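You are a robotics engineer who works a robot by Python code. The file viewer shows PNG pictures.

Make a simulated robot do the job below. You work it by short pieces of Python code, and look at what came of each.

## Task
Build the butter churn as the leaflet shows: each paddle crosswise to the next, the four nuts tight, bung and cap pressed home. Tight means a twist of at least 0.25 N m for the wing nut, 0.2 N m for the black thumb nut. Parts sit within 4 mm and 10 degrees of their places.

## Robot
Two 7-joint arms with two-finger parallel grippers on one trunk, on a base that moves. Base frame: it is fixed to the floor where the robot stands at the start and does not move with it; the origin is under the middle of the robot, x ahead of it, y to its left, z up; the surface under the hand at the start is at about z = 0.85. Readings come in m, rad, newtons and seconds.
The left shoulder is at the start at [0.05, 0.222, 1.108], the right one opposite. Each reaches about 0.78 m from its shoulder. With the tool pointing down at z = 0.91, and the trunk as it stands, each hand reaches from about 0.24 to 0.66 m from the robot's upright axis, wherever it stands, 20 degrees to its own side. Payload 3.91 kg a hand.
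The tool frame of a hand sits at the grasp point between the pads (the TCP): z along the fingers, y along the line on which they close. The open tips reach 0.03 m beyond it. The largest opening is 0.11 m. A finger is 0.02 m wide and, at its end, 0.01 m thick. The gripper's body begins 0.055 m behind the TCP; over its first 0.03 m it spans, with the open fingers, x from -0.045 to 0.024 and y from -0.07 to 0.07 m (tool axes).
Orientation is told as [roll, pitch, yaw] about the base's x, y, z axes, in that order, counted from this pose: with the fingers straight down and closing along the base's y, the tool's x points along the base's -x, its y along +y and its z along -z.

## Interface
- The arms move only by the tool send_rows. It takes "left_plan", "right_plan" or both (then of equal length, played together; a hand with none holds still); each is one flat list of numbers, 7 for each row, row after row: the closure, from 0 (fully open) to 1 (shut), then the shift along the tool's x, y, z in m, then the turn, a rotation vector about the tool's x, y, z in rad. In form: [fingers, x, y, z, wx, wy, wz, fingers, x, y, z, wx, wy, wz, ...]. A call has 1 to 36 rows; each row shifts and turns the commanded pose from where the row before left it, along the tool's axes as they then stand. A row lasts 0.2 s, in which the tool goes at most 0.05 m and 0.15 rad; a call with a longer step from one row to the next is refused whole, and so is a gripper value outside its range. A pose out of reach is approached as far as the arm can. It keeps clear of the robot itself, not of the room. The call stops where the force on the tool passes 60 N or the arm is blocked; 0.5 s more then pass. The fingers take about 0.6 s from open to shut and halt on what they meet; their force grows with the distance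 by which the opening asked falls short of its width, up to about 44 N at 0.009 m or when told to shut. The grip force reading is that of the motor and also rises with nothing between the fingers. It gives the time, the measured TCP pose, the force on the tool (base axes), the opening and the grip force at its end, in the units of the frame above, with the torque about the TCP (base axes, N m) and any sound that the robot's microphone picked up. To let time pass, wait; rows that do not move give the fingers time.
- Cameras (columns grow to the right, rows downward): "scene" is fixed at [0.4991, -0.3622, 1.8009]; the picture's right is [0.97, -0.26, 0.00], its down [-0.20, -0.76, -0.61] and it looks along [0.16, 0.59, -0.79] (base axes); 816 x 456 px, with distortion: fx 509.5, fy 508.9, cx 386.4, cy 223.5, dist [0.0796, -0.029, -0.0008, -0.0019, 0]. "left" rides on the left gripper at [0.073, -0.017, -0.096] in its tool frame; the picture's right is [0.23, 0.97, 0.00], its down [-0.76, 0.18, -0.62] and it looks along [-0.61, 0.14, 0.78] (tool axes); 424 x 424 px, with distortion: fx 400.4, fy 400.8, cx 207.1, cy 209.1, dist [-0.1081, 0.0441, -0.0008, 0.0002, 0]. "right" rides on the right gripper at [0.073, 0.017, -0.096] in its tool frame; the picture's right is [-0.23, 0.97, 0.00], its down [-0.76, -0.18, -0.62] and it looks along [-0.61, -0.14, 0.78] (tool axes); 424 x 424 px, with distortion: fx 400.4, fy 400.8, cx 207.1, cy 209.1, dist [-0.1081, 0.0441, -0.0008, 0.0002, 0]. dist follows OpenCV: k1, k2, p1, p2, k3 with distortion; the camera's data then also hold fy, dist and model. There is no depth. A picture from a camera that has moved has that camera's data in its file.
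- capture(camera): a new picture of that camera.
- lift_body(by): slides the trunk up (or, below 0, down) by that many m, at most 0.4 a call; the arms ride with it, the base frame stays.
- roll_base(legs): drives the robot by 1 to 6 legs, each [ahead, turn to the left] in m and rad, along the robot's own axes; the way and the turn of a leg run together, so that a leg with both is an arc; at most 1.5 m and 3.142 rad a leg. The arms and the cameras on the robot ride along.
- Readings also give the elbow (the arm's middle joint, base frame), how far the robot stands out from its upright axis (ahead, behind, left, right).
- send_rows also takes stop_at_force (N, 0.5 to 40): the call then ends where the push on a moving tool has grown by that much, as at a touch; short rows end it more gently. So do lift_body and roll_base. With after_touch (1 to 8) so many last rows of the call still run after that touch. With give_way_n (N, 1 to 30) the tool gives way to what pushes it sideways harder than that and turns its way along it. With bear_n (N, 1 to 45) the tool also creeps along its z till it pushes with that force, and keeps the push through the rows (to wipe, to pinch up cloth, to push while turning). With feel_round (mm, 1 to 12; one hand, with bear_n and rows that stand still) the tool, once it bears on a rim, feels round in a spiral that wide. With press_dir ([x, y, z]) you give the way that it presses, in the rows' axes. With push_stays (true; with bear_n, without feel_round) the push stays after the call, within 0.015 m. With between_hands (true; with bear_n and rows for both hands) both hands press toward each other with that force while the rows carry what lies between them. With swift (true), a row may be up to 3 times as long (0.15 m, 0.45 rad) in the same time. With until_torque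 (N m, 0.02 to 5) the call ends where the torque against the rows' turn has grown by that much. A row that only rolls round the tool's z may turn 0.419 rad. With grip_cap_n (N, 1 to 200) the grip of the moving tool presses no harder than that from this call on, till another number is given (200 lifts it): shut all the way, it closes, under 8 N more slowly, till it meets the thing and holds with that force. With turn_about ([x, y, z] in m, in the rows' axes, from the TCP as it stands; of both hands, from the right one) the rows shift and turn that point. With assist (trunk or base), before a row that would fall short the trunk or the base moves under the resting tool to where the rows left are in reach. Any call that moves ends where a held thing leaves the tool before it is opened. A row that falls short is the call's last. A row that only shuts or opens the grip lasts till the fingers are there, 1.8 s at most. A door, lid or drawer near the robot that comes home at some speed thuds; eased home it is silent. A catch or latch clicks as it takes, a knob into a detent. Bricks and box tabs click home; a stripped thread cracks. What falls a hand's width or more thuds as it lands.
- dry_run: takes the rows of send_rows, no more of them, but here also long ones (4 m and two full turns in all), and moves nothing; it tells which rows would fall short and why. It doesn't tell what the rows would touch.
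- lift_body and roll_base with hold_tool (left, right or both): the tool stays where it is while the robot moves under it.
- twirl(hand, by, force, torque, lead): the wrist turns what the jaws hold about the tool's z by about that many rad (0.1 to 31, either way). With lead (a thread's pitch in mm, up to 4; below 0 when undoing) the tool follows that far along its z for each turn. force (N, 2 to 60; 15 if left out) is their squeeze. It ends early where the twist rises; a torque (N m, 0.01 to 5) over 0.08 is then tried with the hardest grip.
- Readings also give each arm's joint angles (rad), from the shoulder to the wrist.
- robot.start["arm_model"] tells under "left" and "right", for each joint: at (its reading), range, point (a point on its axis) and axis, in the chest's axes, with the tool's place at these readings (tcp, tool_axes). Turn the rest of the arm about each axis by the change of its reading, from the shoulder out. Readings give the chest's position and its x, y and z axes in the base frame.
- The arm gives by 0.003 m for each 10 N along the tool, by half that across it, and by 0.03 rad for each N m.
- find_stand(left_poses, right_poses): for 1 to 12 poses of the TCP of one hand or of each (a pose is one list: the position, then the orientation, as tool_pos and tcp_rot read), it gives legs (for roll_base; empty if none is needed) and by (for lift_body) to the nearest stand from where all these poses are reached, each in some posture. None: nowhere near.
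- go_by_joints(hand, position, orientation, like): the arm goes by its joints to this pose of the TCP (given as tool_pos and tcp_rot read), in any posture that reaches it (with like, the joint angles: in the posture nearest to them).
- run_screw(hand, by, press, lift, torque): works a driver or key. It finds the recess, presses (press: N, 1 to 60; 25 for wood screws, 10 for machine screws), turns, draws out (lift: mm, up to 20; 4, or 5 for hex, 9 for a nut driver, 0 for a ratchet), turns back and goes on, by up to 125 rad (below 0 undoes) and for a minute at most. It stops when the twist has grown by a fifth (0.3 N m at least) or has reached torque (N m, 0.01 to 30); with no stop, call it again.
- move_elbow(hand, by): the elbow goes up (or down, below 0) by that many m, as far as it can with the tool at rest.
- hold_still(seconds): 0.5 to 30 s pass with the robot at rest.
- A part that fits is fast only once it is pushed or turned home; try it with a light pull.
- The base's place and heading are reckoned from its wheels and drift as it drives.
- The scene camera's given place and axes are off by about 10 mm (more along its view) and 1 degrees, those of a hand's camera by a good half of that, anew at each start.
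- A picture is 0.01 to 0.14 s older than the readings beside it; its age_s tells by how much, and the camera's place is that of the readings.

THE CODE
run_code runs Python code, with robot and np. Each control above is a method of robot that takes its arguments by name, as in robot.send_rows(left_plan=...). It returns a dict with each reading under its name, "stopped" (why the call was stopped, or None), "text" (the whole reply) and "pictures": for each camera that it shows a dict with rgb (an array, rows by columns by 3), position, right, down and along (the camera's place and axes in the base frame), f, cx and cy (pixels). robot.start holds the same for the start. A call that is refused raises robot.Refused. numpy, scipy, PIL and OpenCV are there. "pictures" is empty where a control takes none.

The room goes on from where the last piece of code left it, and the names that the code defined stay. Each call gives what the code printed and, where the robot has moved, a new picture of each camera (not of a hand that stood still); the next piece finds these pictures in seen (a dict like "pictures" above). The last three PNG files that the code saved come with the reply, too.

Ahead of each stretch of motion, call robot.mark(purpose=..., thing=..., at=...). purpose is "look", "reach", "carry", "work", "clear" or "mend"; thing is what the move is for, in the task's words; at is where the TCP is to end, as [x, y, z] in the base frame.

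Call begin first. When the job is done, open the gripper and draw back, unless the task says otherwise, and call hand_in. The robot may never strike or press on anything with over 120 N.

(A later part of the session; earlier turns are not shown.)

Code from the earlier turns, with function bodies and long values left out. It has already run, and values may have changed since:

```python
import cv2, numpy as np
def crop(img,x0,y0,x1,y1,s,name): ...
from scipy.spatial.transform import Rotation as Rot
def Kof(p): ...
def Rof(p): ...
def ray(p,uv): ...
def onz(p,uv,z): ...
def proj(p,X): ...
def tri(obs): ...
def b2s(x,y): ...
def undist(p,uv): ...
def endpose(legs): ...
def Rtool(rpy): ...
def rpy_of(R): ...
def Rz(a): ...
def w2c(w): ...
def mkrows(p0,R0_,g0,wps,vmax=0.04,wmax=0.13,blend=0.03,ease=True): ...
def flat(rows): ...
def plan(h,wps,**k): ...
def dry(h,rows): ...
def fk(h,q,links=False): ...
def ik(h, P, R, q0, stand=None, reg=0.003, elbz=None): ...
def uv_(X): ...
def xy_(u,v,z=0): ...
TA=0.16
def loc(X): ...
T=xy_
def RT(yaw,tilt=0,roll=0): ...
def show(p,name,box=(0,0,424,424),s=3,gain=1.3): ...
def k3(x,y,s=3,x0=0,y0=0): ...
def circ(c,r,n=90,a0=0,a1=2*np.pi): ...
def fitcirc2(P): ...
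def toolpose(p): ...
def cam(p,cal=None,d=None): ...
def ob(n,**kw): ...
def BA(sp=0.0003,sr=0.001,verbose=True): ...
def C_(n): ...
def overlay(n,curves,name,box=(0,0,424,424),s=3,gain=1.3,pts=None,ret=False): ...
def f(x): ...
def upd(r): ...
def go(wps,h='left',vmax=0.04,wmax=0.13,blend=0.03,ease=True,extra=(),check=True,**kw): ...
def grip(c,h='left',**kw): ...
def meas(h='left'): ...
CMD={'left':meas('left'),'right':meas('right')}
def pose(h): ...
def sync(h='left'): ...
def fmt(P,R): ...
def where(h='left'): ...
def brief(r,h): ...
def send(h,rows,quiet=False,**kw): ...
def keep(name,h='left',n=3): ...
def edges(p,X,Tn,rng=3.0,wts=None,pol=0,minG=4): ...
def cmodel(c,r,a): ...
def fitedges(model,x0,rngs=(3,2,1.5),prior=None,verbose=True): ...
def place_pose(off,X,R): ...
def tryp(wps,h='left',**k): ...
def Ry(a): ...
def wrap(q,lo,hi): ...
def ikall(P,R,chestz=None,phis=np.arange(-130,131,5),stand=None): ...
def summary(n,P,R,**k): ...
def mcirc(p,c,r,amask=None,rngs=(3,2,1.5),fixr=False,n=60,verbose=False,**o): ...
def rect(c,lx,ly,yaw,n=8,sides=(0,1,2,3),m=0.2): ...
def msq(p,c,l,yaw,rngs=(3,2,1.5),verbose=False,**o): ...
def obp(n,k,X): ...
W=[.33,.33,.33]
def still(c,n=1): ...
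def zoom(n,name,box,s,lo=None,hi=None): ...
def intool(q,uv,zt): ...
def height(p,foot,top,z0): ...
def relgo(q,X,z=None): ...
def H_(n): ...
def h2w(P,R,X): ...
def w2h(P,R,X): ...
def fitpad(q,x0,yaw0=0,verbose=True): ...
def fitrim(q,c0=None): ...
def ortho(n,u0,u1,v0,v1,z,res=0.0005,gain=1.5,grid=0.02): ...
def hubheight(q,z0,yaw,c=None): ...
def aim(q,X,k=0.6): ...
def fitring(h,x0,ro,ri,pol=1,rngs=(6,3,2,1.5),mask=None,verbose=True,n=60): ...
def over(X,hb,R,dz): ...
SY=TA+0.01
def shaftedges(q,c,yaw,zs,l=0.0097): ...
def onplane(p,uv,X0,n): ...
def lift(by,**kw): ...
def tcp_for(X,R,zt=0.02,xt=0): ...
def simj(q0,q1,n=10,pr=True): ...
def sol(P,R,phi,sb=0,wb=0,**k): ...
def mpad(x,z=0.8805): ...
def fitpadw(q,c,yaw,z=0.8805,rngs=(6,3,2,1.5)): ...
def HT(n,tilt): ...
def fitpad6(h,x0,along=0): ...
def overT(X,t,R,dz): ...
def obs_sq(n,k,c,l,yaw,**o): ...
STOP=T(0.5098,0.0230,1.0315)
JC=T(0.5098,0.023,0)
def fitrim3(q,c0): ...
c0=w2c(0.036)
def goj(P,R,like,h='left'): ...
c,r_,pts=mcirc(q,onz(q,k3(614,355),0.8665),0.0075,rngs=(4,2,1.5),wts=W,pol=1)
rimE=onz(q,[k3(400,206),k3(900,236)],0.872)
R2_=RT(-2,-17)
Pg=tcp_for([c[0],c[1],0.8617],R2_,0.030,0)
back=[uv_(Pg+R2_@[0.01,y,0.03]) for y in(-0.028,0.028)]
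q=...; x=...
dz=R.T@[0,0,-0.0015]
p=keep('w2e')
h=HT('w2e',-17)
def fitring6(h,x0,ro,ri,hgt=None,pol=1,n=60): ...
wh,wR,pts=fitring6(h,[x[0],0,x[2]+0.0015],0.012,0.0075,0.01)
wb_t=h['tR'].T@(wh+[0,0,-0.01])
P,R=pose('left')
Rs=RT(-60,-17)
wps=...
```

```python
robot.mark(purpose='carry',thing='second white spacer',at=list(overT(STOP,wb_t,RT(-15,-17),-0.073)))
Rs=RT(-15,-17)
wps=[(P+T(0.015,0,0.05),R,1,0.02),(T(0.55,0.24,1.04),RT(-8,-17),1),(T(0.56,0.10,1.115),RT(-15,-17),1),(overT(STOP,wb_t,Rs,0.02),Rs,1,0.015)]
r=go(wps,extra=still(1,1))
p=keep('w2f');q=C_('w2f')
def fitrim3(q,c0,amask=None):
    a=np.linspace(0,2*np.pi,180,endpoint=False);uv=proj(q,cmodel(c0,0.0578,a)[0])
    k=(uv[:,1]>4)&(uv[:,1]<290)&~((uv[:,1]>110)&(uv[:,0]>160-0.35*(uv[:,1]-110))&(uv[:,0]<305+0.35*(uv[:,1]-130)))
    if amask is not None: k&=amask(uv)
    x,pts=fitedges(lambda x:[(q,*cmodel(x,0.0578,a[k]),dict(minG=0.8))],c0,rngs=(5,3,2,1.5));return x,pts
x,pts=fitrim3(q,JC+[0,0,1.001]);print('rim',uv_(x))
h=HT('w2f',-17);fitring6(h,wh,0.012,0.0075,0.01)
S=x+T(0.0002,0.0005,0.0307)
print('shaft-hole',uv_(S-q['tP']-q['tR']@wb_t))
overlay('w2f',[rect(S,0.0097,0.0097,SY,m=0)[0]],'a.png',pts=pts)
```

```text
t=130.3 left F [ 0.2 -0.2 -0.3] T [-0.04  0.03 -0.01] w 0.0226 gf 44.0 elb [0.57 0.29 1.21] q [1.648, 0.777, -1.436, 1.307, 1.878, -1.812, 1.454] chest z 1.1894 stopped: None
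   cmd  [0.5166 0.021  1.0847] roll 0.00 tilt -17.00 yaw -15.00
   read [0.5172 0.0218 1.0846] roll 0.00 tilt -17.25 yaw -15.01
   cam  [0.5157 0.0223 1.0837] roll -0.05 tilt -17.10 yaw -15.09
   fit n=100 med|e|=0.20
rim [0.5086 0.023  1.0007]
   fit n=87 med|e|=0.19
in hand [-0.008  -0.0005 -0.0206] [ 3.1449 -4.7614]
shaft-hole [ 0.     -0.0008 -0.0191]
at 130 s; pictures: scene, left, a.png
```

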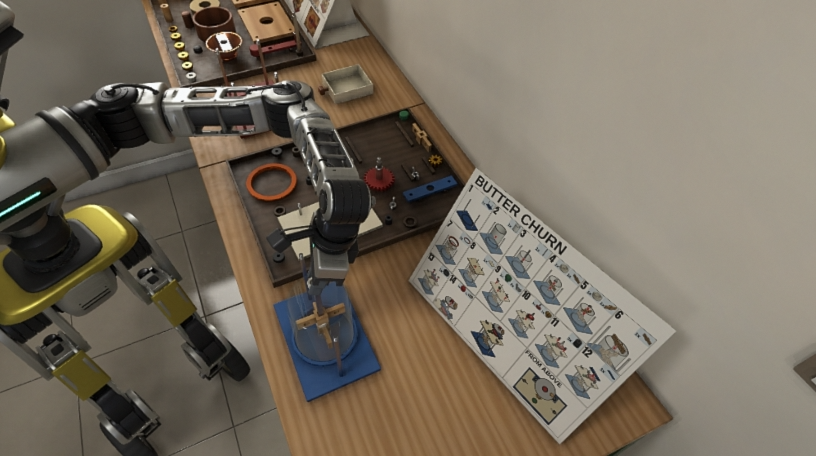

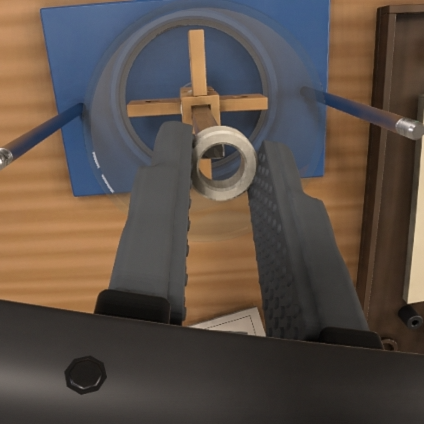

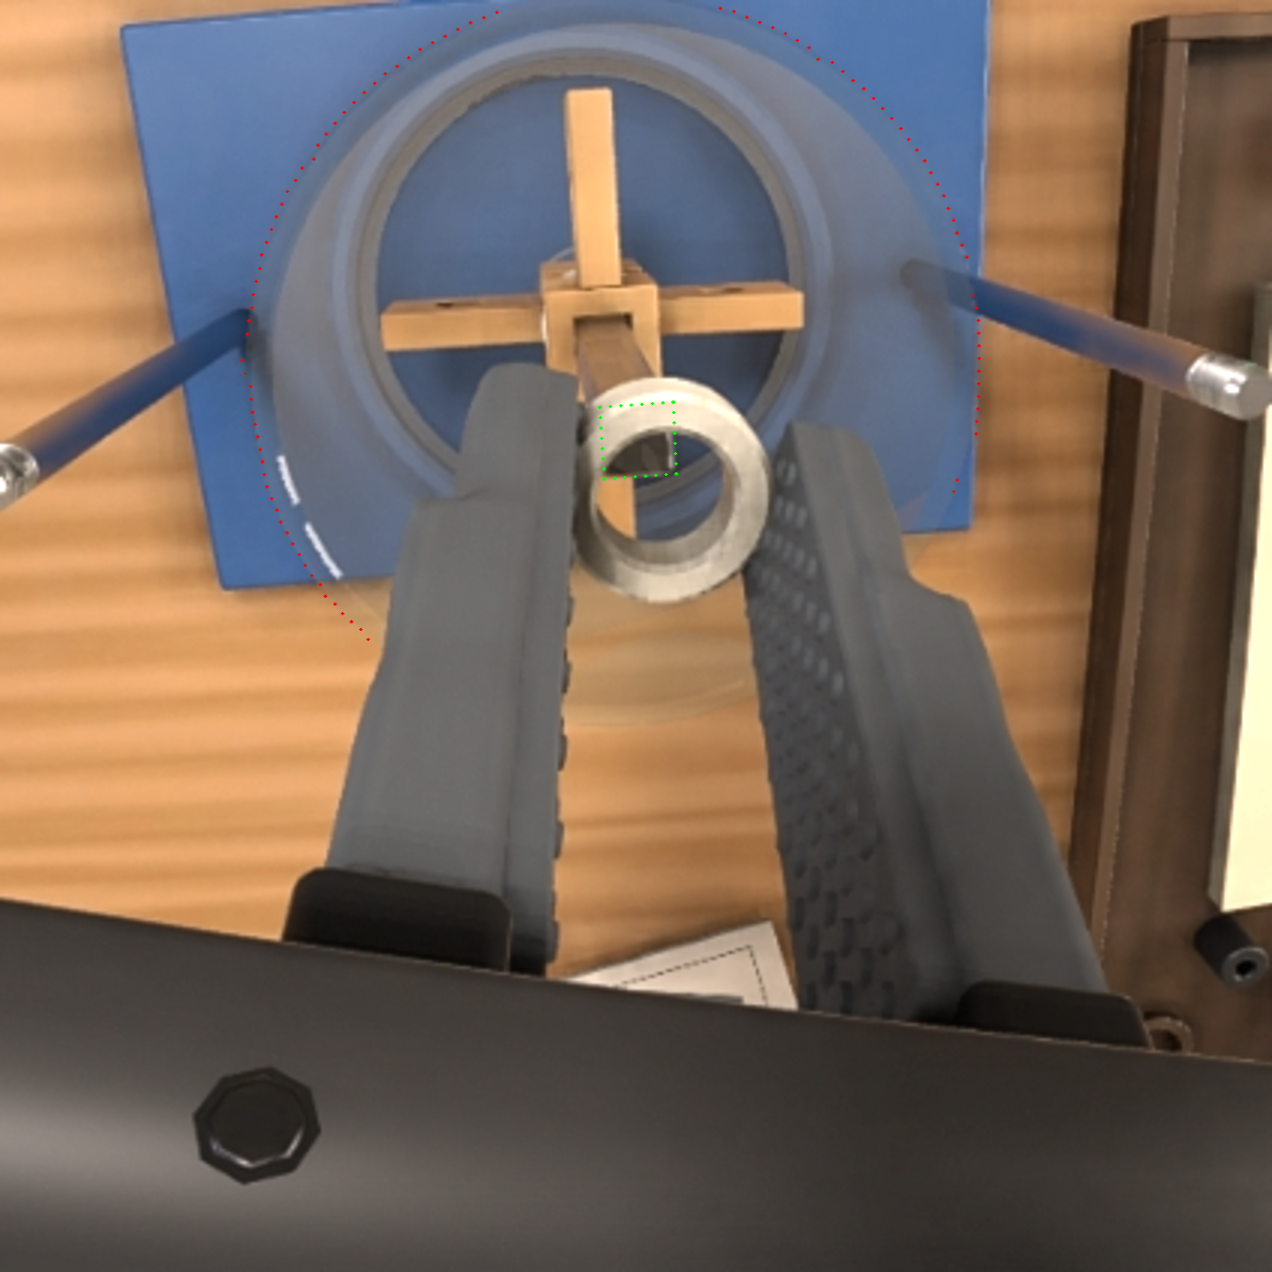

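```python
P,R=pose('left');d=T(0,-0.0006,0)
r=go([(P+d+[0,0,-0.016],R,1,0.005),(P+d+[0,0,-0.027],R,1,0.0025),(P+d+[0,0,-0.093],R,1,0.005)],stop_at_force=4,blend=0,ease=False)
Pm,Rm=meas();print('spacer bottom',uv_(Pm+Rm@wb_t))
p=keep('w2g');show(p,'a.png',box=(60,0,380,330),s=3)
```

```text
t=134.9 left F [0.8 0.5 0. ] T [-0.01 -0.05  0.02] w 0.0226 gf 43.8 elb [0.58 0.29 1.17] q [1.471, 0.789, -1.463, 1.332, 1.789, -1.642, 1.405] chest z 1.1894 stopped: None
   cmd  [0.5166 0.0204 0.9917] roll -0.00 tilt -17.00 yaw -15.00
   read [0.5172 0.0193 0.9919] roll 0.06 tilt -17.25 yaw -15.01
   cam  [0.5154 0.0188 0.9916] roll 0.04 tilt -17.07 yaw -15.11
spacer bottom [0.5094 0.0211 0.9586]
at 135 s; pictures: scene, left, a.png
```

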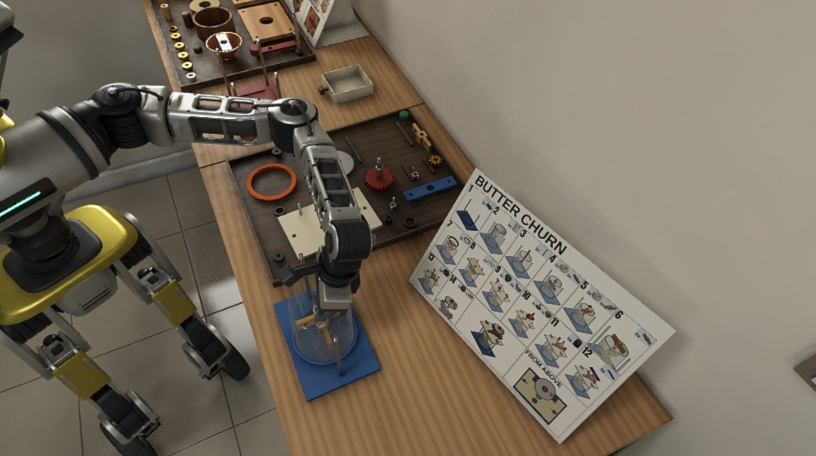

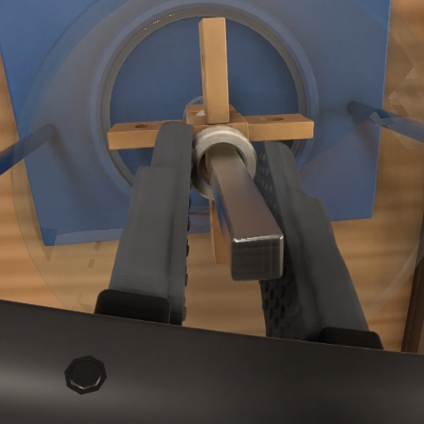

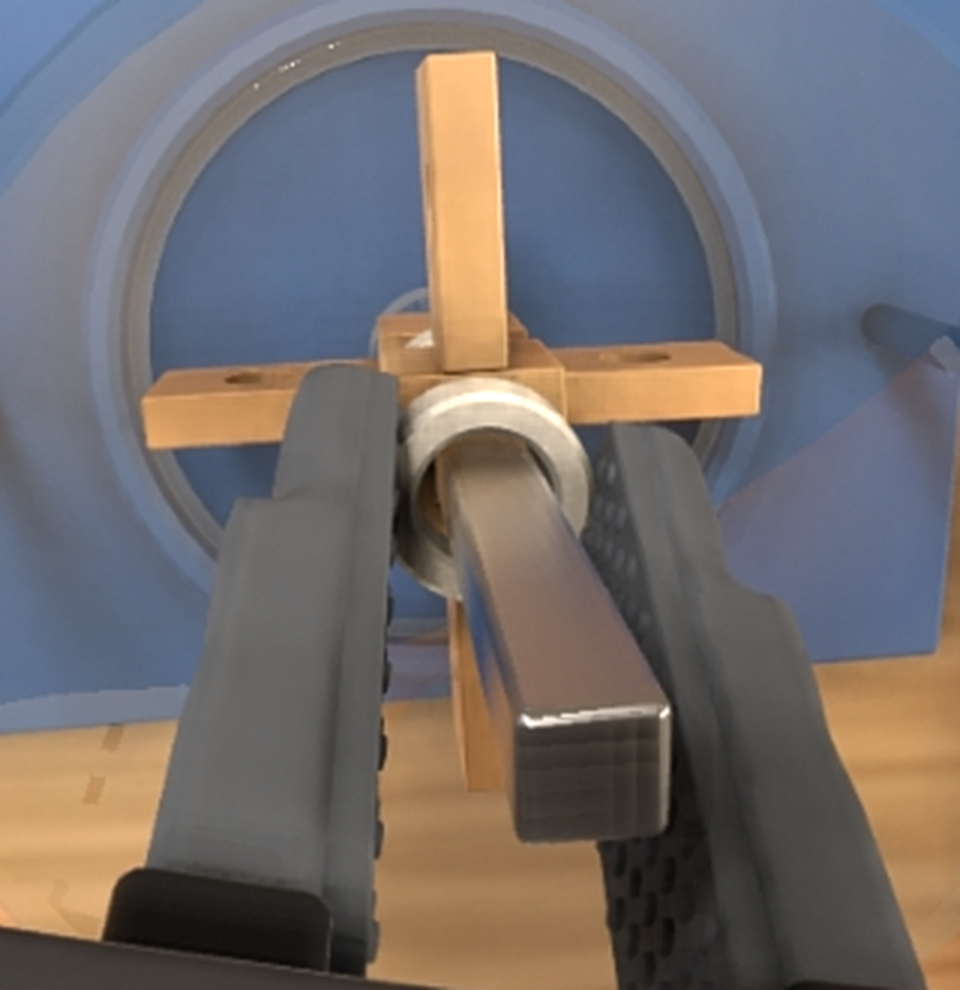

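```python
robot.mark(purpose='clear',thing='second white spacer',at=list(CMD['left'][0]+[0,0,0.09]))
c0=w2c(0.034)
r=send('left',still(c0,2))
p=keep('w2h');show(p,'b.png',box=(100,0,330,300),s=3)
PD2=T(0.937,0.4586,0.8805)
for k in ['s1','s2','sh0']:
    try: c,yw=fitpadw(C_(k),PD2,TA+np.pi/2+0.01,rngs=(3,2,1.5))
    except Exception as e: print(e)
R2_=RT(0.8,25);Pg=tcp_for(PD2-[0,0,0.0115],R2_,0.024)
robot.mark(purpose='reach',thing='third paddle',at=list(Pg))
P,R=pose('left')
wps=[(P+[0,0,0.09],R,c0),(T(0.62,0.16,1.09),RT(-10,-3),0.3),(T(0.86,0.42,1.0),RT(0,22),0),(Pg+T(-0.005,0,0.05),R2_,0,0.02)]
if tryp(wps+[(Pg,R2_,0)]):
    r=go(wps,extra=still(0,1))
    p=keep('p2a');q=C_('p2a')
    c,yw=fitpadw(q,PD2,TA+np.pi/2+0.01)
    overlay('p2a',[rect(c,0.022,0.022,yw,m=0)[0],rect(c,0.094,0.008,yw,m=0)[0]],'a.png')
```

```text
t=135.7 left F [-0.2  0.4 -0.3] T [-0.02  0.    0.  ] w 0.0339 gf 0.0 elb [0.58 0.29 1.17] q [1.471, 0.789, -1.463, 1.332, 1.789, -1.642, 1.405] chest z 1.1894 stopped: None
   fit n=198 med|e|=0.13
paddle [0.9372 0.4583 0.8805] 92.5945300471428
   fit n=188 med|e|=0.15
paddle [0.9369 0.4578 0.8805] 92.40060326079164
   fit n=186 med|e|=0.28
paddle [0.9351 0.4581 0.8805] 91.97031530372156
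23 every row is in reach
t=140.6 left F [-0.2 -0.5  0.1] T [-0.   -0.01  0.  ] w 0.1099 gf 0.0 elb [0.57 0.53 1.18] q [1.477, 1.613, -1.838, 0.864, 1.635, -0.897, 0.426] chest z 1.189 stopped: None
   cmd  [0.9219 0.4585 0.9408] roll 0.00 tilt 25.00 yaw 0.80
   read [0.9203 0.4604 0.9403] roll -0.06 tilt 24.92 yaw 0.52
   cam  [0.9187 0.4599 0.9397] roll -0.13 tilt 24.92 yaw 0.55
   fit n=187 med|e|=0.19
paddle [0.938  0.4583 0.8805] 92.35910705517881
at 141 s; pictures: scene, left, b.png, a.png
```

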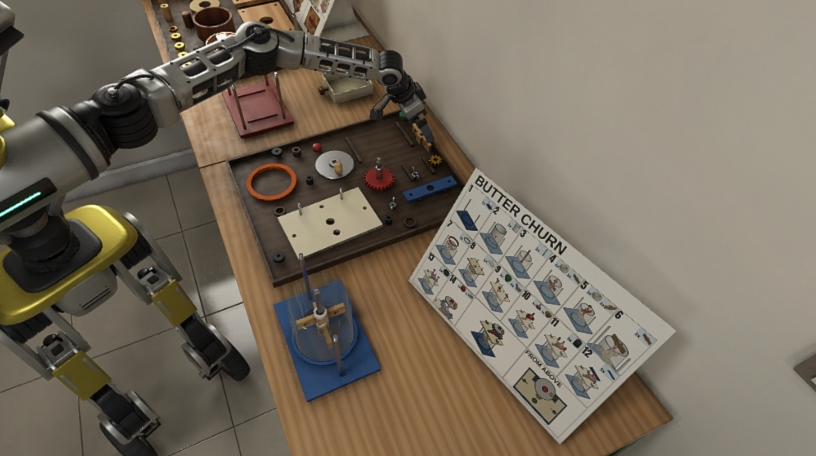

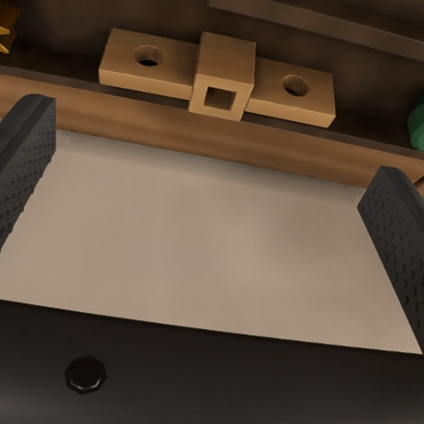

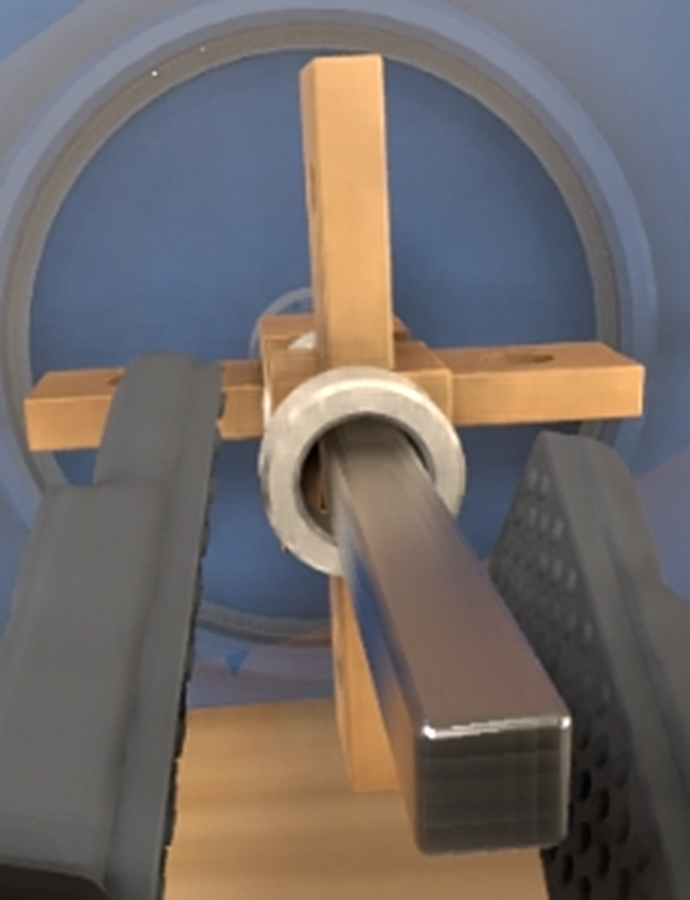

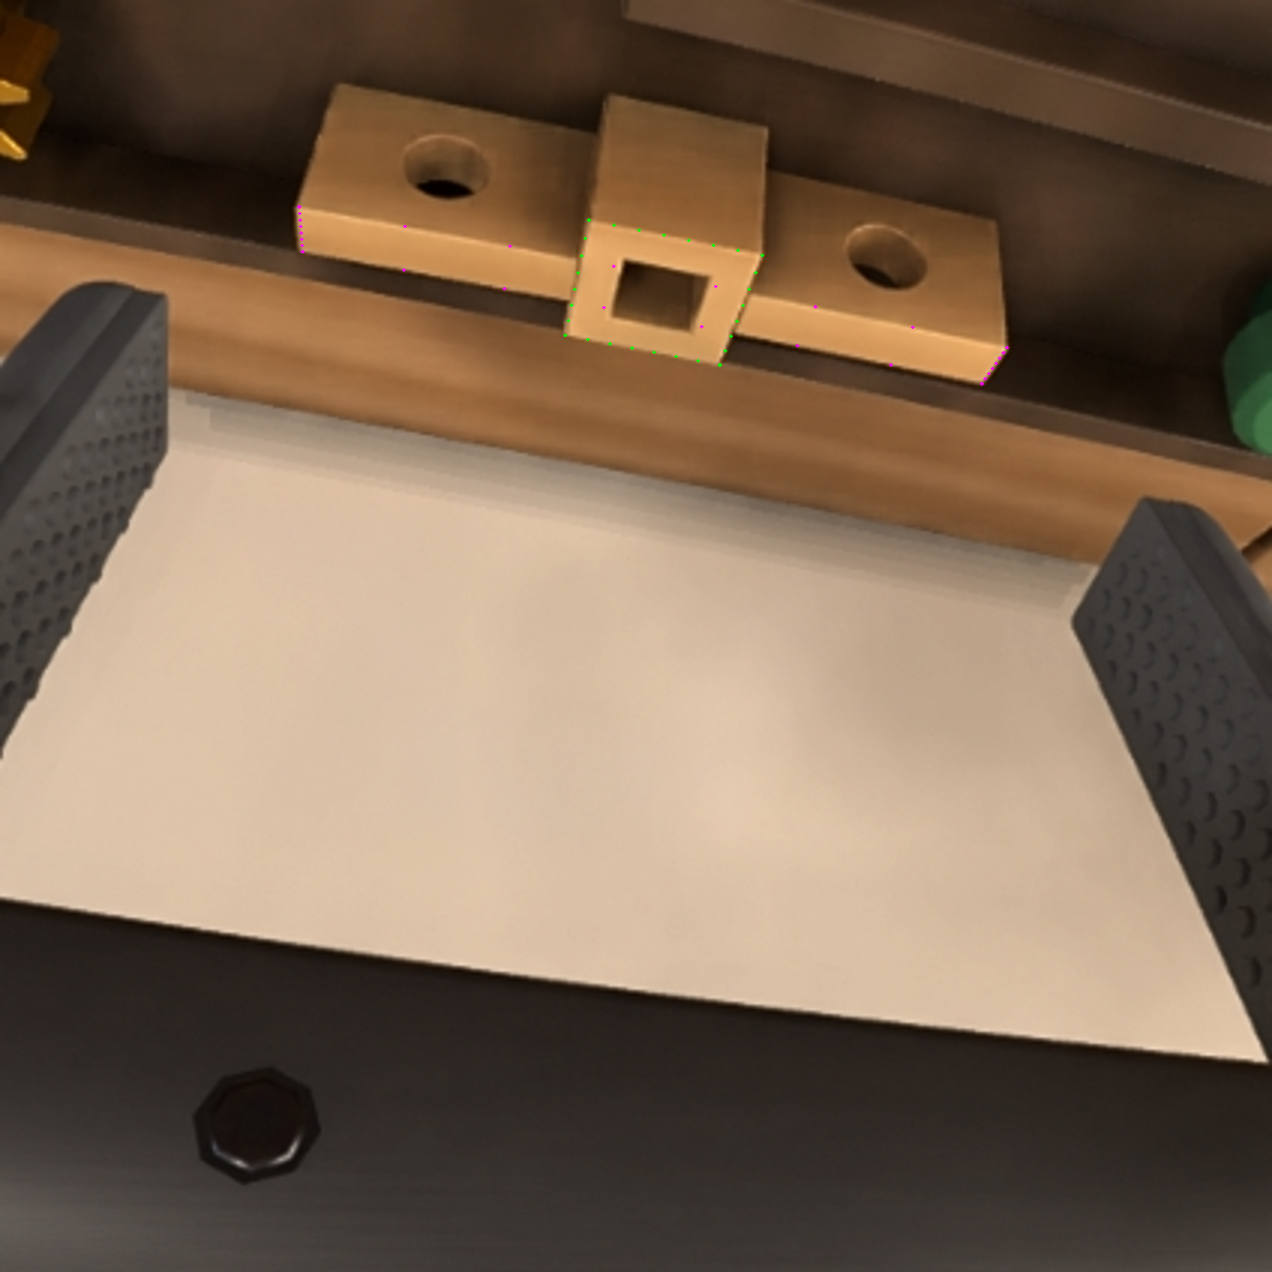

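```python
print([uv_(a) for a in onz(q,[k3(100,212),k3(1150,432)],0.872)])
R2_=RT(2.4,25);Pg=tcp_for(T(0.9362,0.4583,0.869),R2_,0.024)
Pt=aim(q,Pg,0.5);Pt[2]=Pg[2];print(uv_(Pt))
r=go([(Pt+T(-0.002,0,0.02),R2_,0,0.005),(Pt,R2_,0,0.004)],extra=still(0,1),stop_at_force=4)
p=keep('p2b');q=C_('p2b');c,yw=fitpadw(q,c,yw);off=q['tR'].T@(c-[0,0,0.012]-q['tP']);print(off)
if not r['stopped'] and abs(off[1])<0.004 and abs(off[0])<0.004:
    r=grip(1.0);p=keep('p2c')
show(p,'a.png')
```

```text
[array([0.954 , 0.3809, 0.872 ]), array([0.951 , 0.5405, 0.872 ])]
[0.9276 0.4572 0.8908]
t=143.5 left F [-0.3 -0.5 -0.5] T [-0.01  0.01  0.03] w 0.1099 gf 0.2 elb [0.58 0.5  1.17] q [1.304, 1.485, -1.939, 0.707, 1.904, -0.744, 0.37] chest z 1.189 stopped: None
   cmd  [0.9276 0.4572 0.8908] roll 0.00 tilt 25.00 yaw 2.40
   read [0.9268 0.4577 0.8918] roll -0.23 tilt 24.87 yaw 2.18
   cam  [0.9258 0.457  0.8918] roll -0.26 tilt 24.93 yaw 2.26
   fit n=185 med|e|=0.30
paddle [0.9389 0.4584 0.8805] 92.36012957722583
[-0.0021  0.001   0.0267]
t=144.5 left F [-0.4 -0.4 -0.3] T [-0.02  0.03  0.02] w 0.0927 gf 44.0 elb [0.58 0.5  1.17] q [1.304, 1.485, -1.939, 0.707, 1.897, -0.745, 0.382] chest z 1.189 stopped: None
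at 145 s; pictures: scene, left, a.png
```

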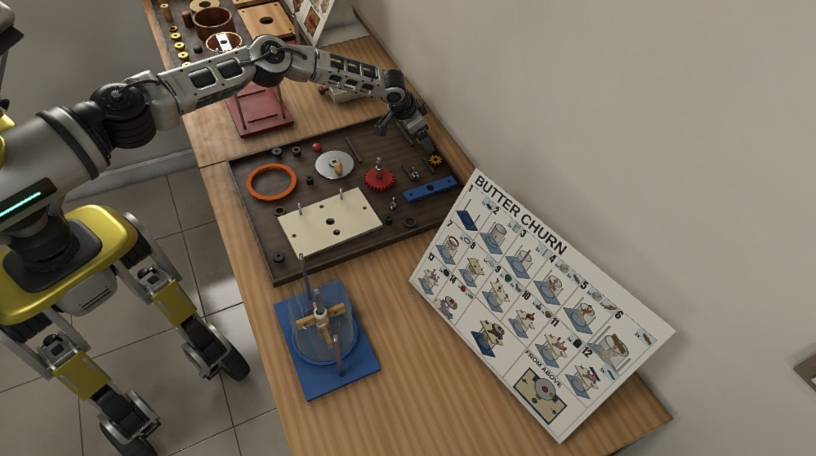

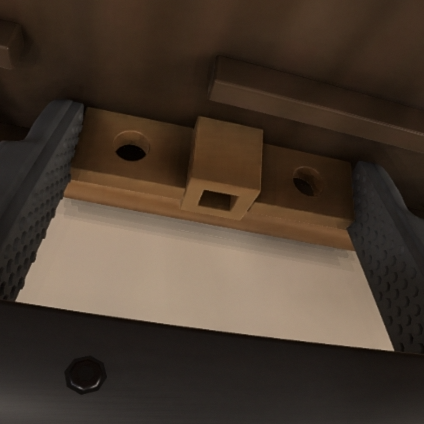

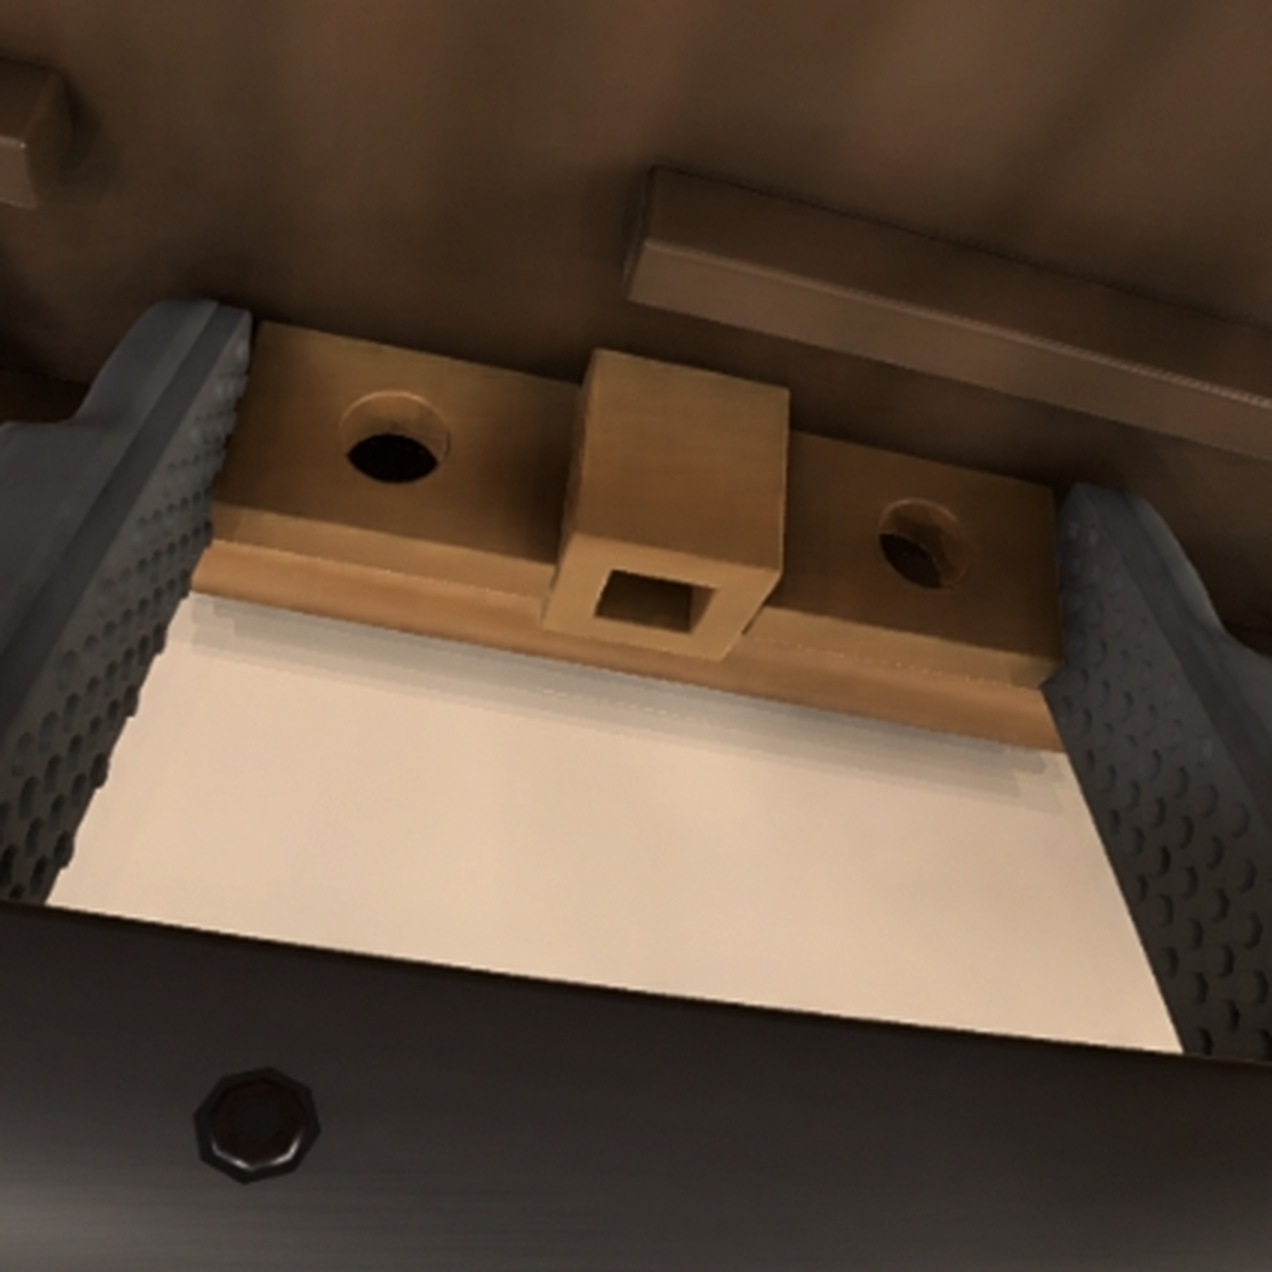

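```python
def fitpadX(h,x0):
    def m(x):
        c=x[:3];Rm=Rot.from_rotvec(x[3:]*30).as_matrix();o=np.zeros(3);L=[]
        vz=lambda X0:(np.array(X0)+np.linspace(-0.003,-0.021,8)[:,None]*[0,0,1],np.tile([0,0,1.],(8,1)))
        for (X,Tn),op in [(rect(o,0.0112,0.0112,0),dict(wts=W,pol=1,minG=1.5)),(rect(o,0.022,0.022,0,n=10,m=0.08,sides=(0,2)),dict(minG=1.5)),(rect([0,0,-0.024],0.022,0.022,0,n=10,m=0.08,sides=(2,)),dict(minG=1.5)),
              (rect([0,0.029,0],0.008,0.03,0,sides=(0,2),n=10),dict(minG=1.5)),(rect([0,-0.029,0],0.008,0.03,0,sides=(0,2),n=10),dict(minG=1.5)),
              (rect([0,0.029,-0.024],0.008,0.03,0,sides=(2,),n=10),dict(minG=1.5)),(rect([0,-0.029,-0.024],0.008,0.03,0,sides=(2,),n=10),dict(minG=1.5)),(vz([-0.011,0.011,0]),dict(minG=1.5)),(vz([-0.011,-0.011,0]),dict(minG=1.5))]:
            L.append((h,X@Rm.T+c,Tn@Rm.T,op))
        for y in(-0.029,0.029):
            a=np.linspace(0,2*np.pi,24,endpoint=False)
        return L
    x,pts=fitedges(m,[*x0,0,0,0],rngs=(5,3,2,1.5),prior=lambda y:y[3:]*30/0.02)
    print('in hand',x[:3],np.degrees(x[3:]*30));return x[:3],Rot.from_rotvec(x[3:]*30).as_matrix(),pts
h=HT('p2c',25);q=C_('p2c');x0=h['tR']@q['tR'].T@(c-q['tP']);x0[1]=0;print(x0)
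ph,pR,pts=fitpadX(h,x0);hb_t=h['tR'].T@(ph+pR@[0,0,-0.024])
P,R=pose('left');Rs=RT(0.5,25)
robot.mark(purpose='carry',thing='third paddle',at=list(overT(STOP,hb_t,Rs,-0.028)))
wps=[(P+T(-0.006,0,0.05),R,1,0.02),(T(0.84,0.40,1.02),R,1),(T(0.60,0.12,1.115),Rs,1),(overT(STOP,hb_t,Rs,0.028),Rs,1,0.018)]
if tryp(wps+[(overT(STOP,hb_t,Rs,-0.028),Rs,1)]):
    r=go(wps,extra=still(1,1))
    p=keep('p2d');q=C_('p2d');h=HT('p2d',25)
    ph2,pR2,pts2=fitpadX(h,ph)
    x,pts=fitrim3(q,JC+[0,0,1.001],amask=lambda uv:uv[:,1]<95+0.2*(uv[:,0]-80));print('rim',uv_(x))
    c,l,yw,pts3=msq(q,x+T(0.0002,0.0005,0.0307),0.0097,SY,rngs=(3,2,1.5),minG=2);print('shaft top',uv_(c),l,np.degrees(yw-TA))
    overlay('p2d',[],'a.png',pts=np.vstack([pts,pts2,pts3]))
```

```text
[ 0.0141  0.     -0.0108]
   fit n=139 med|e|=0.14
in hand [ 0.0143  0.0006 -0.0113] [ 0.2553 -0.4525 -0.0751]
26 every row is in reach
t=150.1 left F [-0.3  0.7 -0.4] T [-0.03  0.   -0.02] w 0.0927 gf 44.0 elb [0.55 0.27 1.26] q [1.887, 0.675, -1.73, 1.731, 1.452, -1.808, 2.115] chest z 1.1889 stopped: None
   cmd  [0.4953 0.0222 1.0948] roll 0.00 tilt 25.00 yaw 0.50
   read [0.494 0.022 1.095] roll 0.06 tilt 24.87 yaw 0.52
   cam  [0.4921 0.0224 1.0954] roll -0.06 tilt 24.87 yaw 0.36
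   fit n=137 med|e|=0.24
in hand [ 0.0139  0.0004 -0.0112] [ 0.2393 -0.2807 -0.0371]
   fit n=67 med|e|=0.17
rim [0.5083 0.0233 1.0007]
shaft top [0.5084 0.0237 1.0314] 0.009479463100177795 1.5725035103044536
at 150 s; pictures: scene, left, a.png
```

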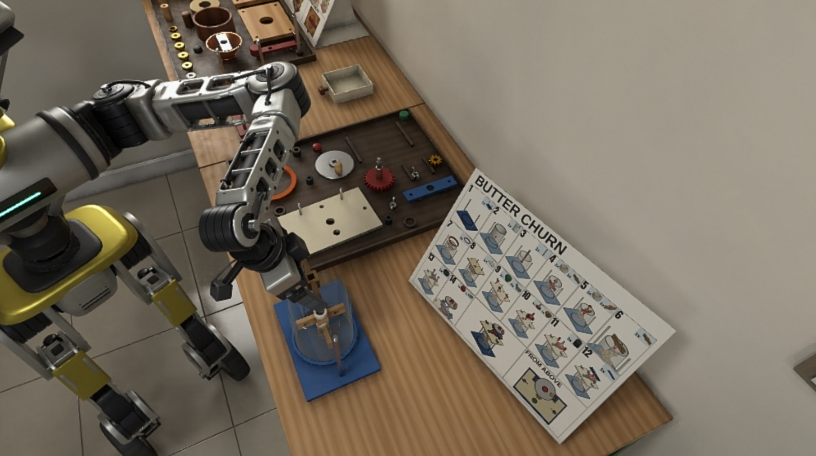

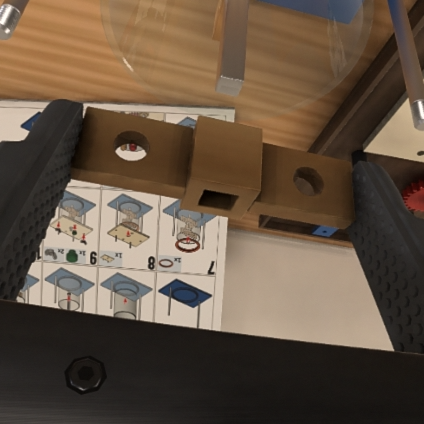

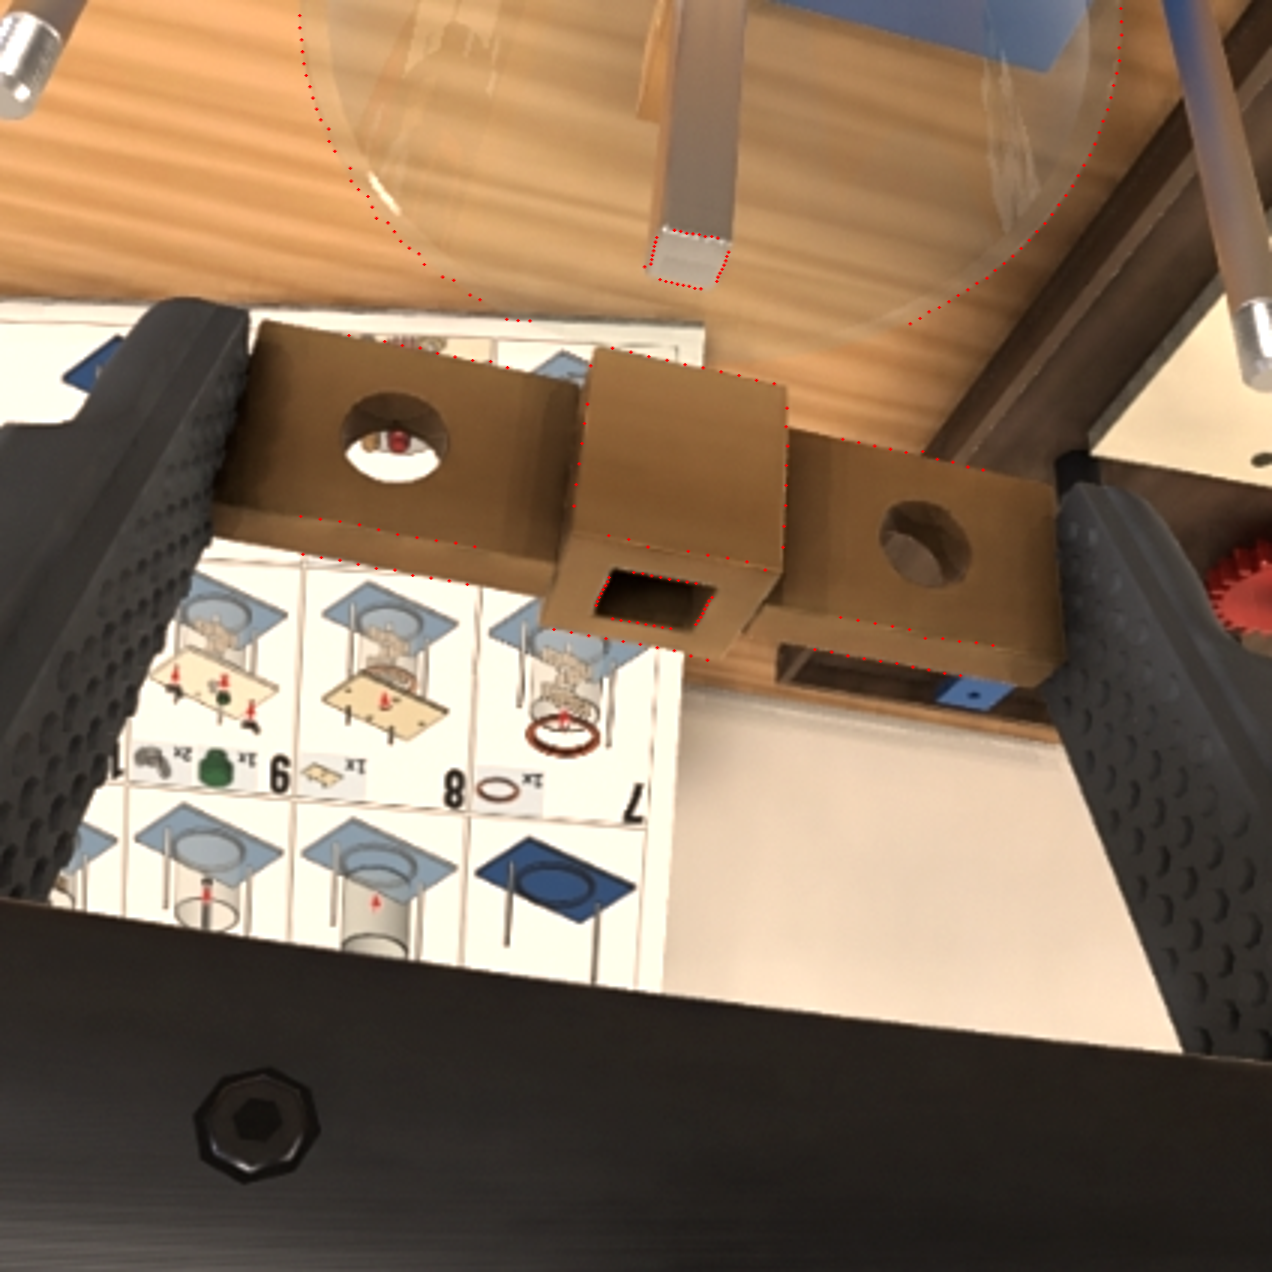

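```python
hb_t=h['tR'].T@((ph+ph2)/2+pR2@[0,0,-0.024]);dS=c-x
print('off',uv_(c-q['tP']-q['tR']@hb_t))
Pt=aim(q,overT(c,hb_t,Rs,0.004),0.75)
r=go([(Pt+[0,0,0.008],Rs,1,0.008),(Pt,Rs,1,0.004)],extra=still(1,1))
p=keep('p2e');q=C_('p2e')
x,pts=fitrim3(q,JC+[0,0,1.001],amask=lambda uv:uv[:,1]<95+0.2*(uv[:,0]-80));print('rim',uv_(x))
d=x+dS-q['tP']-q['tR']@hb_t;print('shaft-hole',uv_(d))
overlay('p2e',[np.vstack([rect(x+dS-[0,0,k],0.0097,0.0097,SY,m=0,n=2)[0] for k in np.arange(0,0.07,0.004)])],'a.png',box=(60,0,424,240),pts=pts)
```

```text
off [ 0.0022  0.0007 -0.0287]
t=151.5 left F [ 0.1 -0.1 -0.6] T [-0.03 -0.01  0.01] w 0.0927 gf 44.0 elb [0.56 0.28 1.25] q [1.84, 0.686, -1.747, 1.752, 1.412, -1.772, 2.138] chest z 1.1889 stopped: None
   cmd  [0.4966 0.0229 1.0702] roll 0.00 tilt 25.00 yaw 0.50
   read [0.4955 0.0236 1.0715] roll 0.06 tilt 24.87 yaw 0.52
   cam  [0.4949 0.0227 1.0706] roll 0.05 tilt 24.89 yaw 0.40
   fit n=66 med|e|=0.15
rim [0.5103 0.0227 1.0008]
shaft-hole [ 0.0013 -0.0002 -0.0038]
at 152 s; pictures: scene, left, a.png
```

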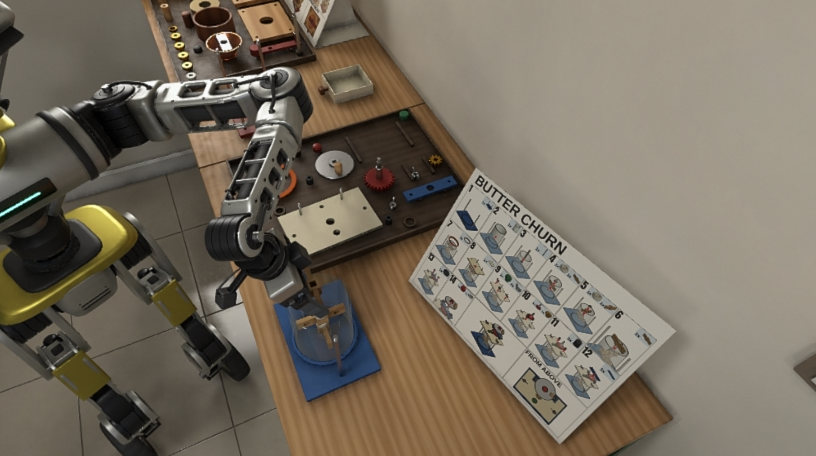

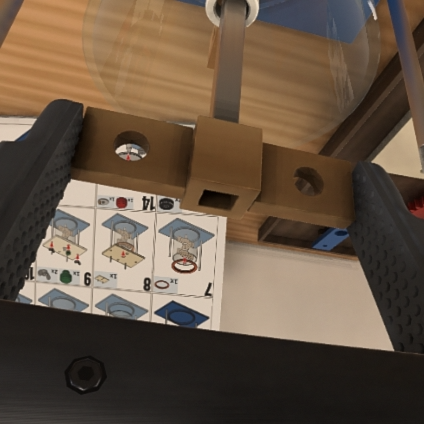

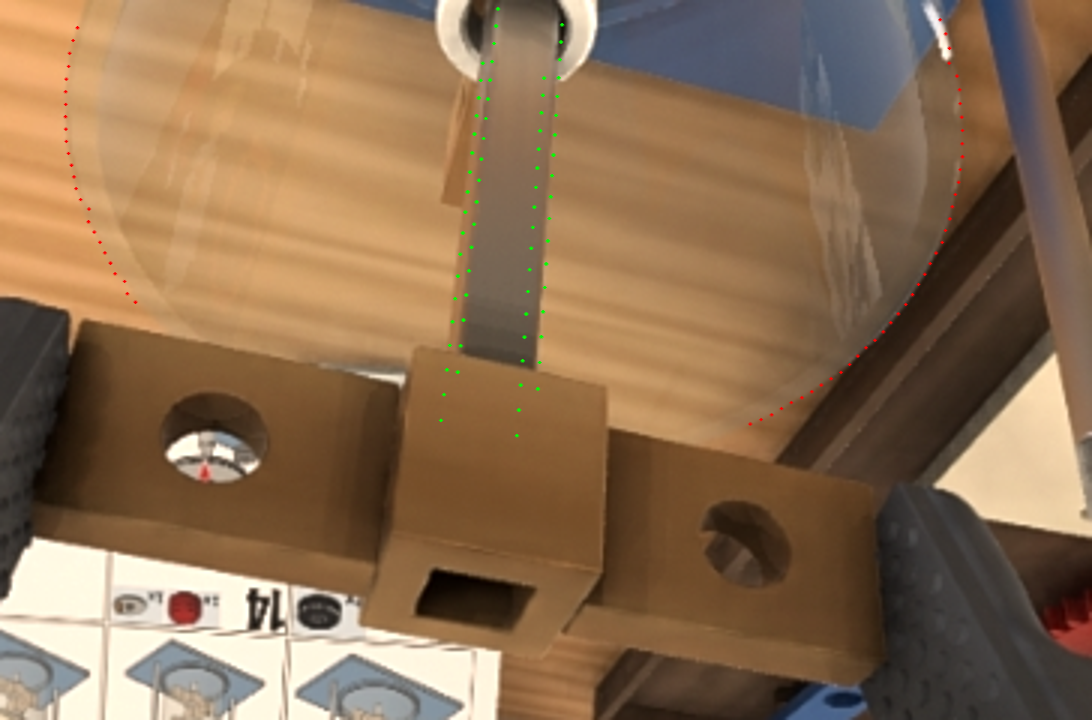

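```python
P,R=pose('left');d=T(0.001,-0.0002,0)
r=go([(P+d+[0,0,-0.001],R,1,0.001),(P+d+[0,0,-0.012],R,1,0.0025),(P+d+[0,0,-0.032],R,1,0.005)],stop_at_force=4,blend=0,ease=False)
Pm,Rm=meas();print('paddle bottom',uv_(Pm+Rm@hb_t))
p=keep('p2f');show(p,'a.png')
```

```text
t=153.2 left F [ 0.1 -0.   0.4] T [ 0.01 -0.03 -0.01] w 0.0927 gf 43.9 elb [0.56 0.27 1.25] q [1.829, 0.691, -1.749, 1.756, 1.401, -1.765, 2.14] chest z 1.1889 stopped: stopped in row 6 (left hand): the force on the tool changed by as much as was asked; the commanded pose now lies on the row's line, as far along as the tool got
    stopped in row 6 (left hand): the force on the tool changed by as much as was asked; the commanded pose now lies on the row's line, as far along as the tool got
   cmd  [0.4956 0.0235 1.066 ] roll 0.08 tilt 24.93 yaw 0.44
   read [0.496  0.023  1.0662] roll 0.06 tilt 24.87 yaw 0.52
   cam  [0.4952 0.0239 1.0658] roll 0.10 tilt 24.99 yaw 0.37
paddle bottom [0.5098 0.0242 1.0307]
at 153 s; pictures: scene, left, a.png
```

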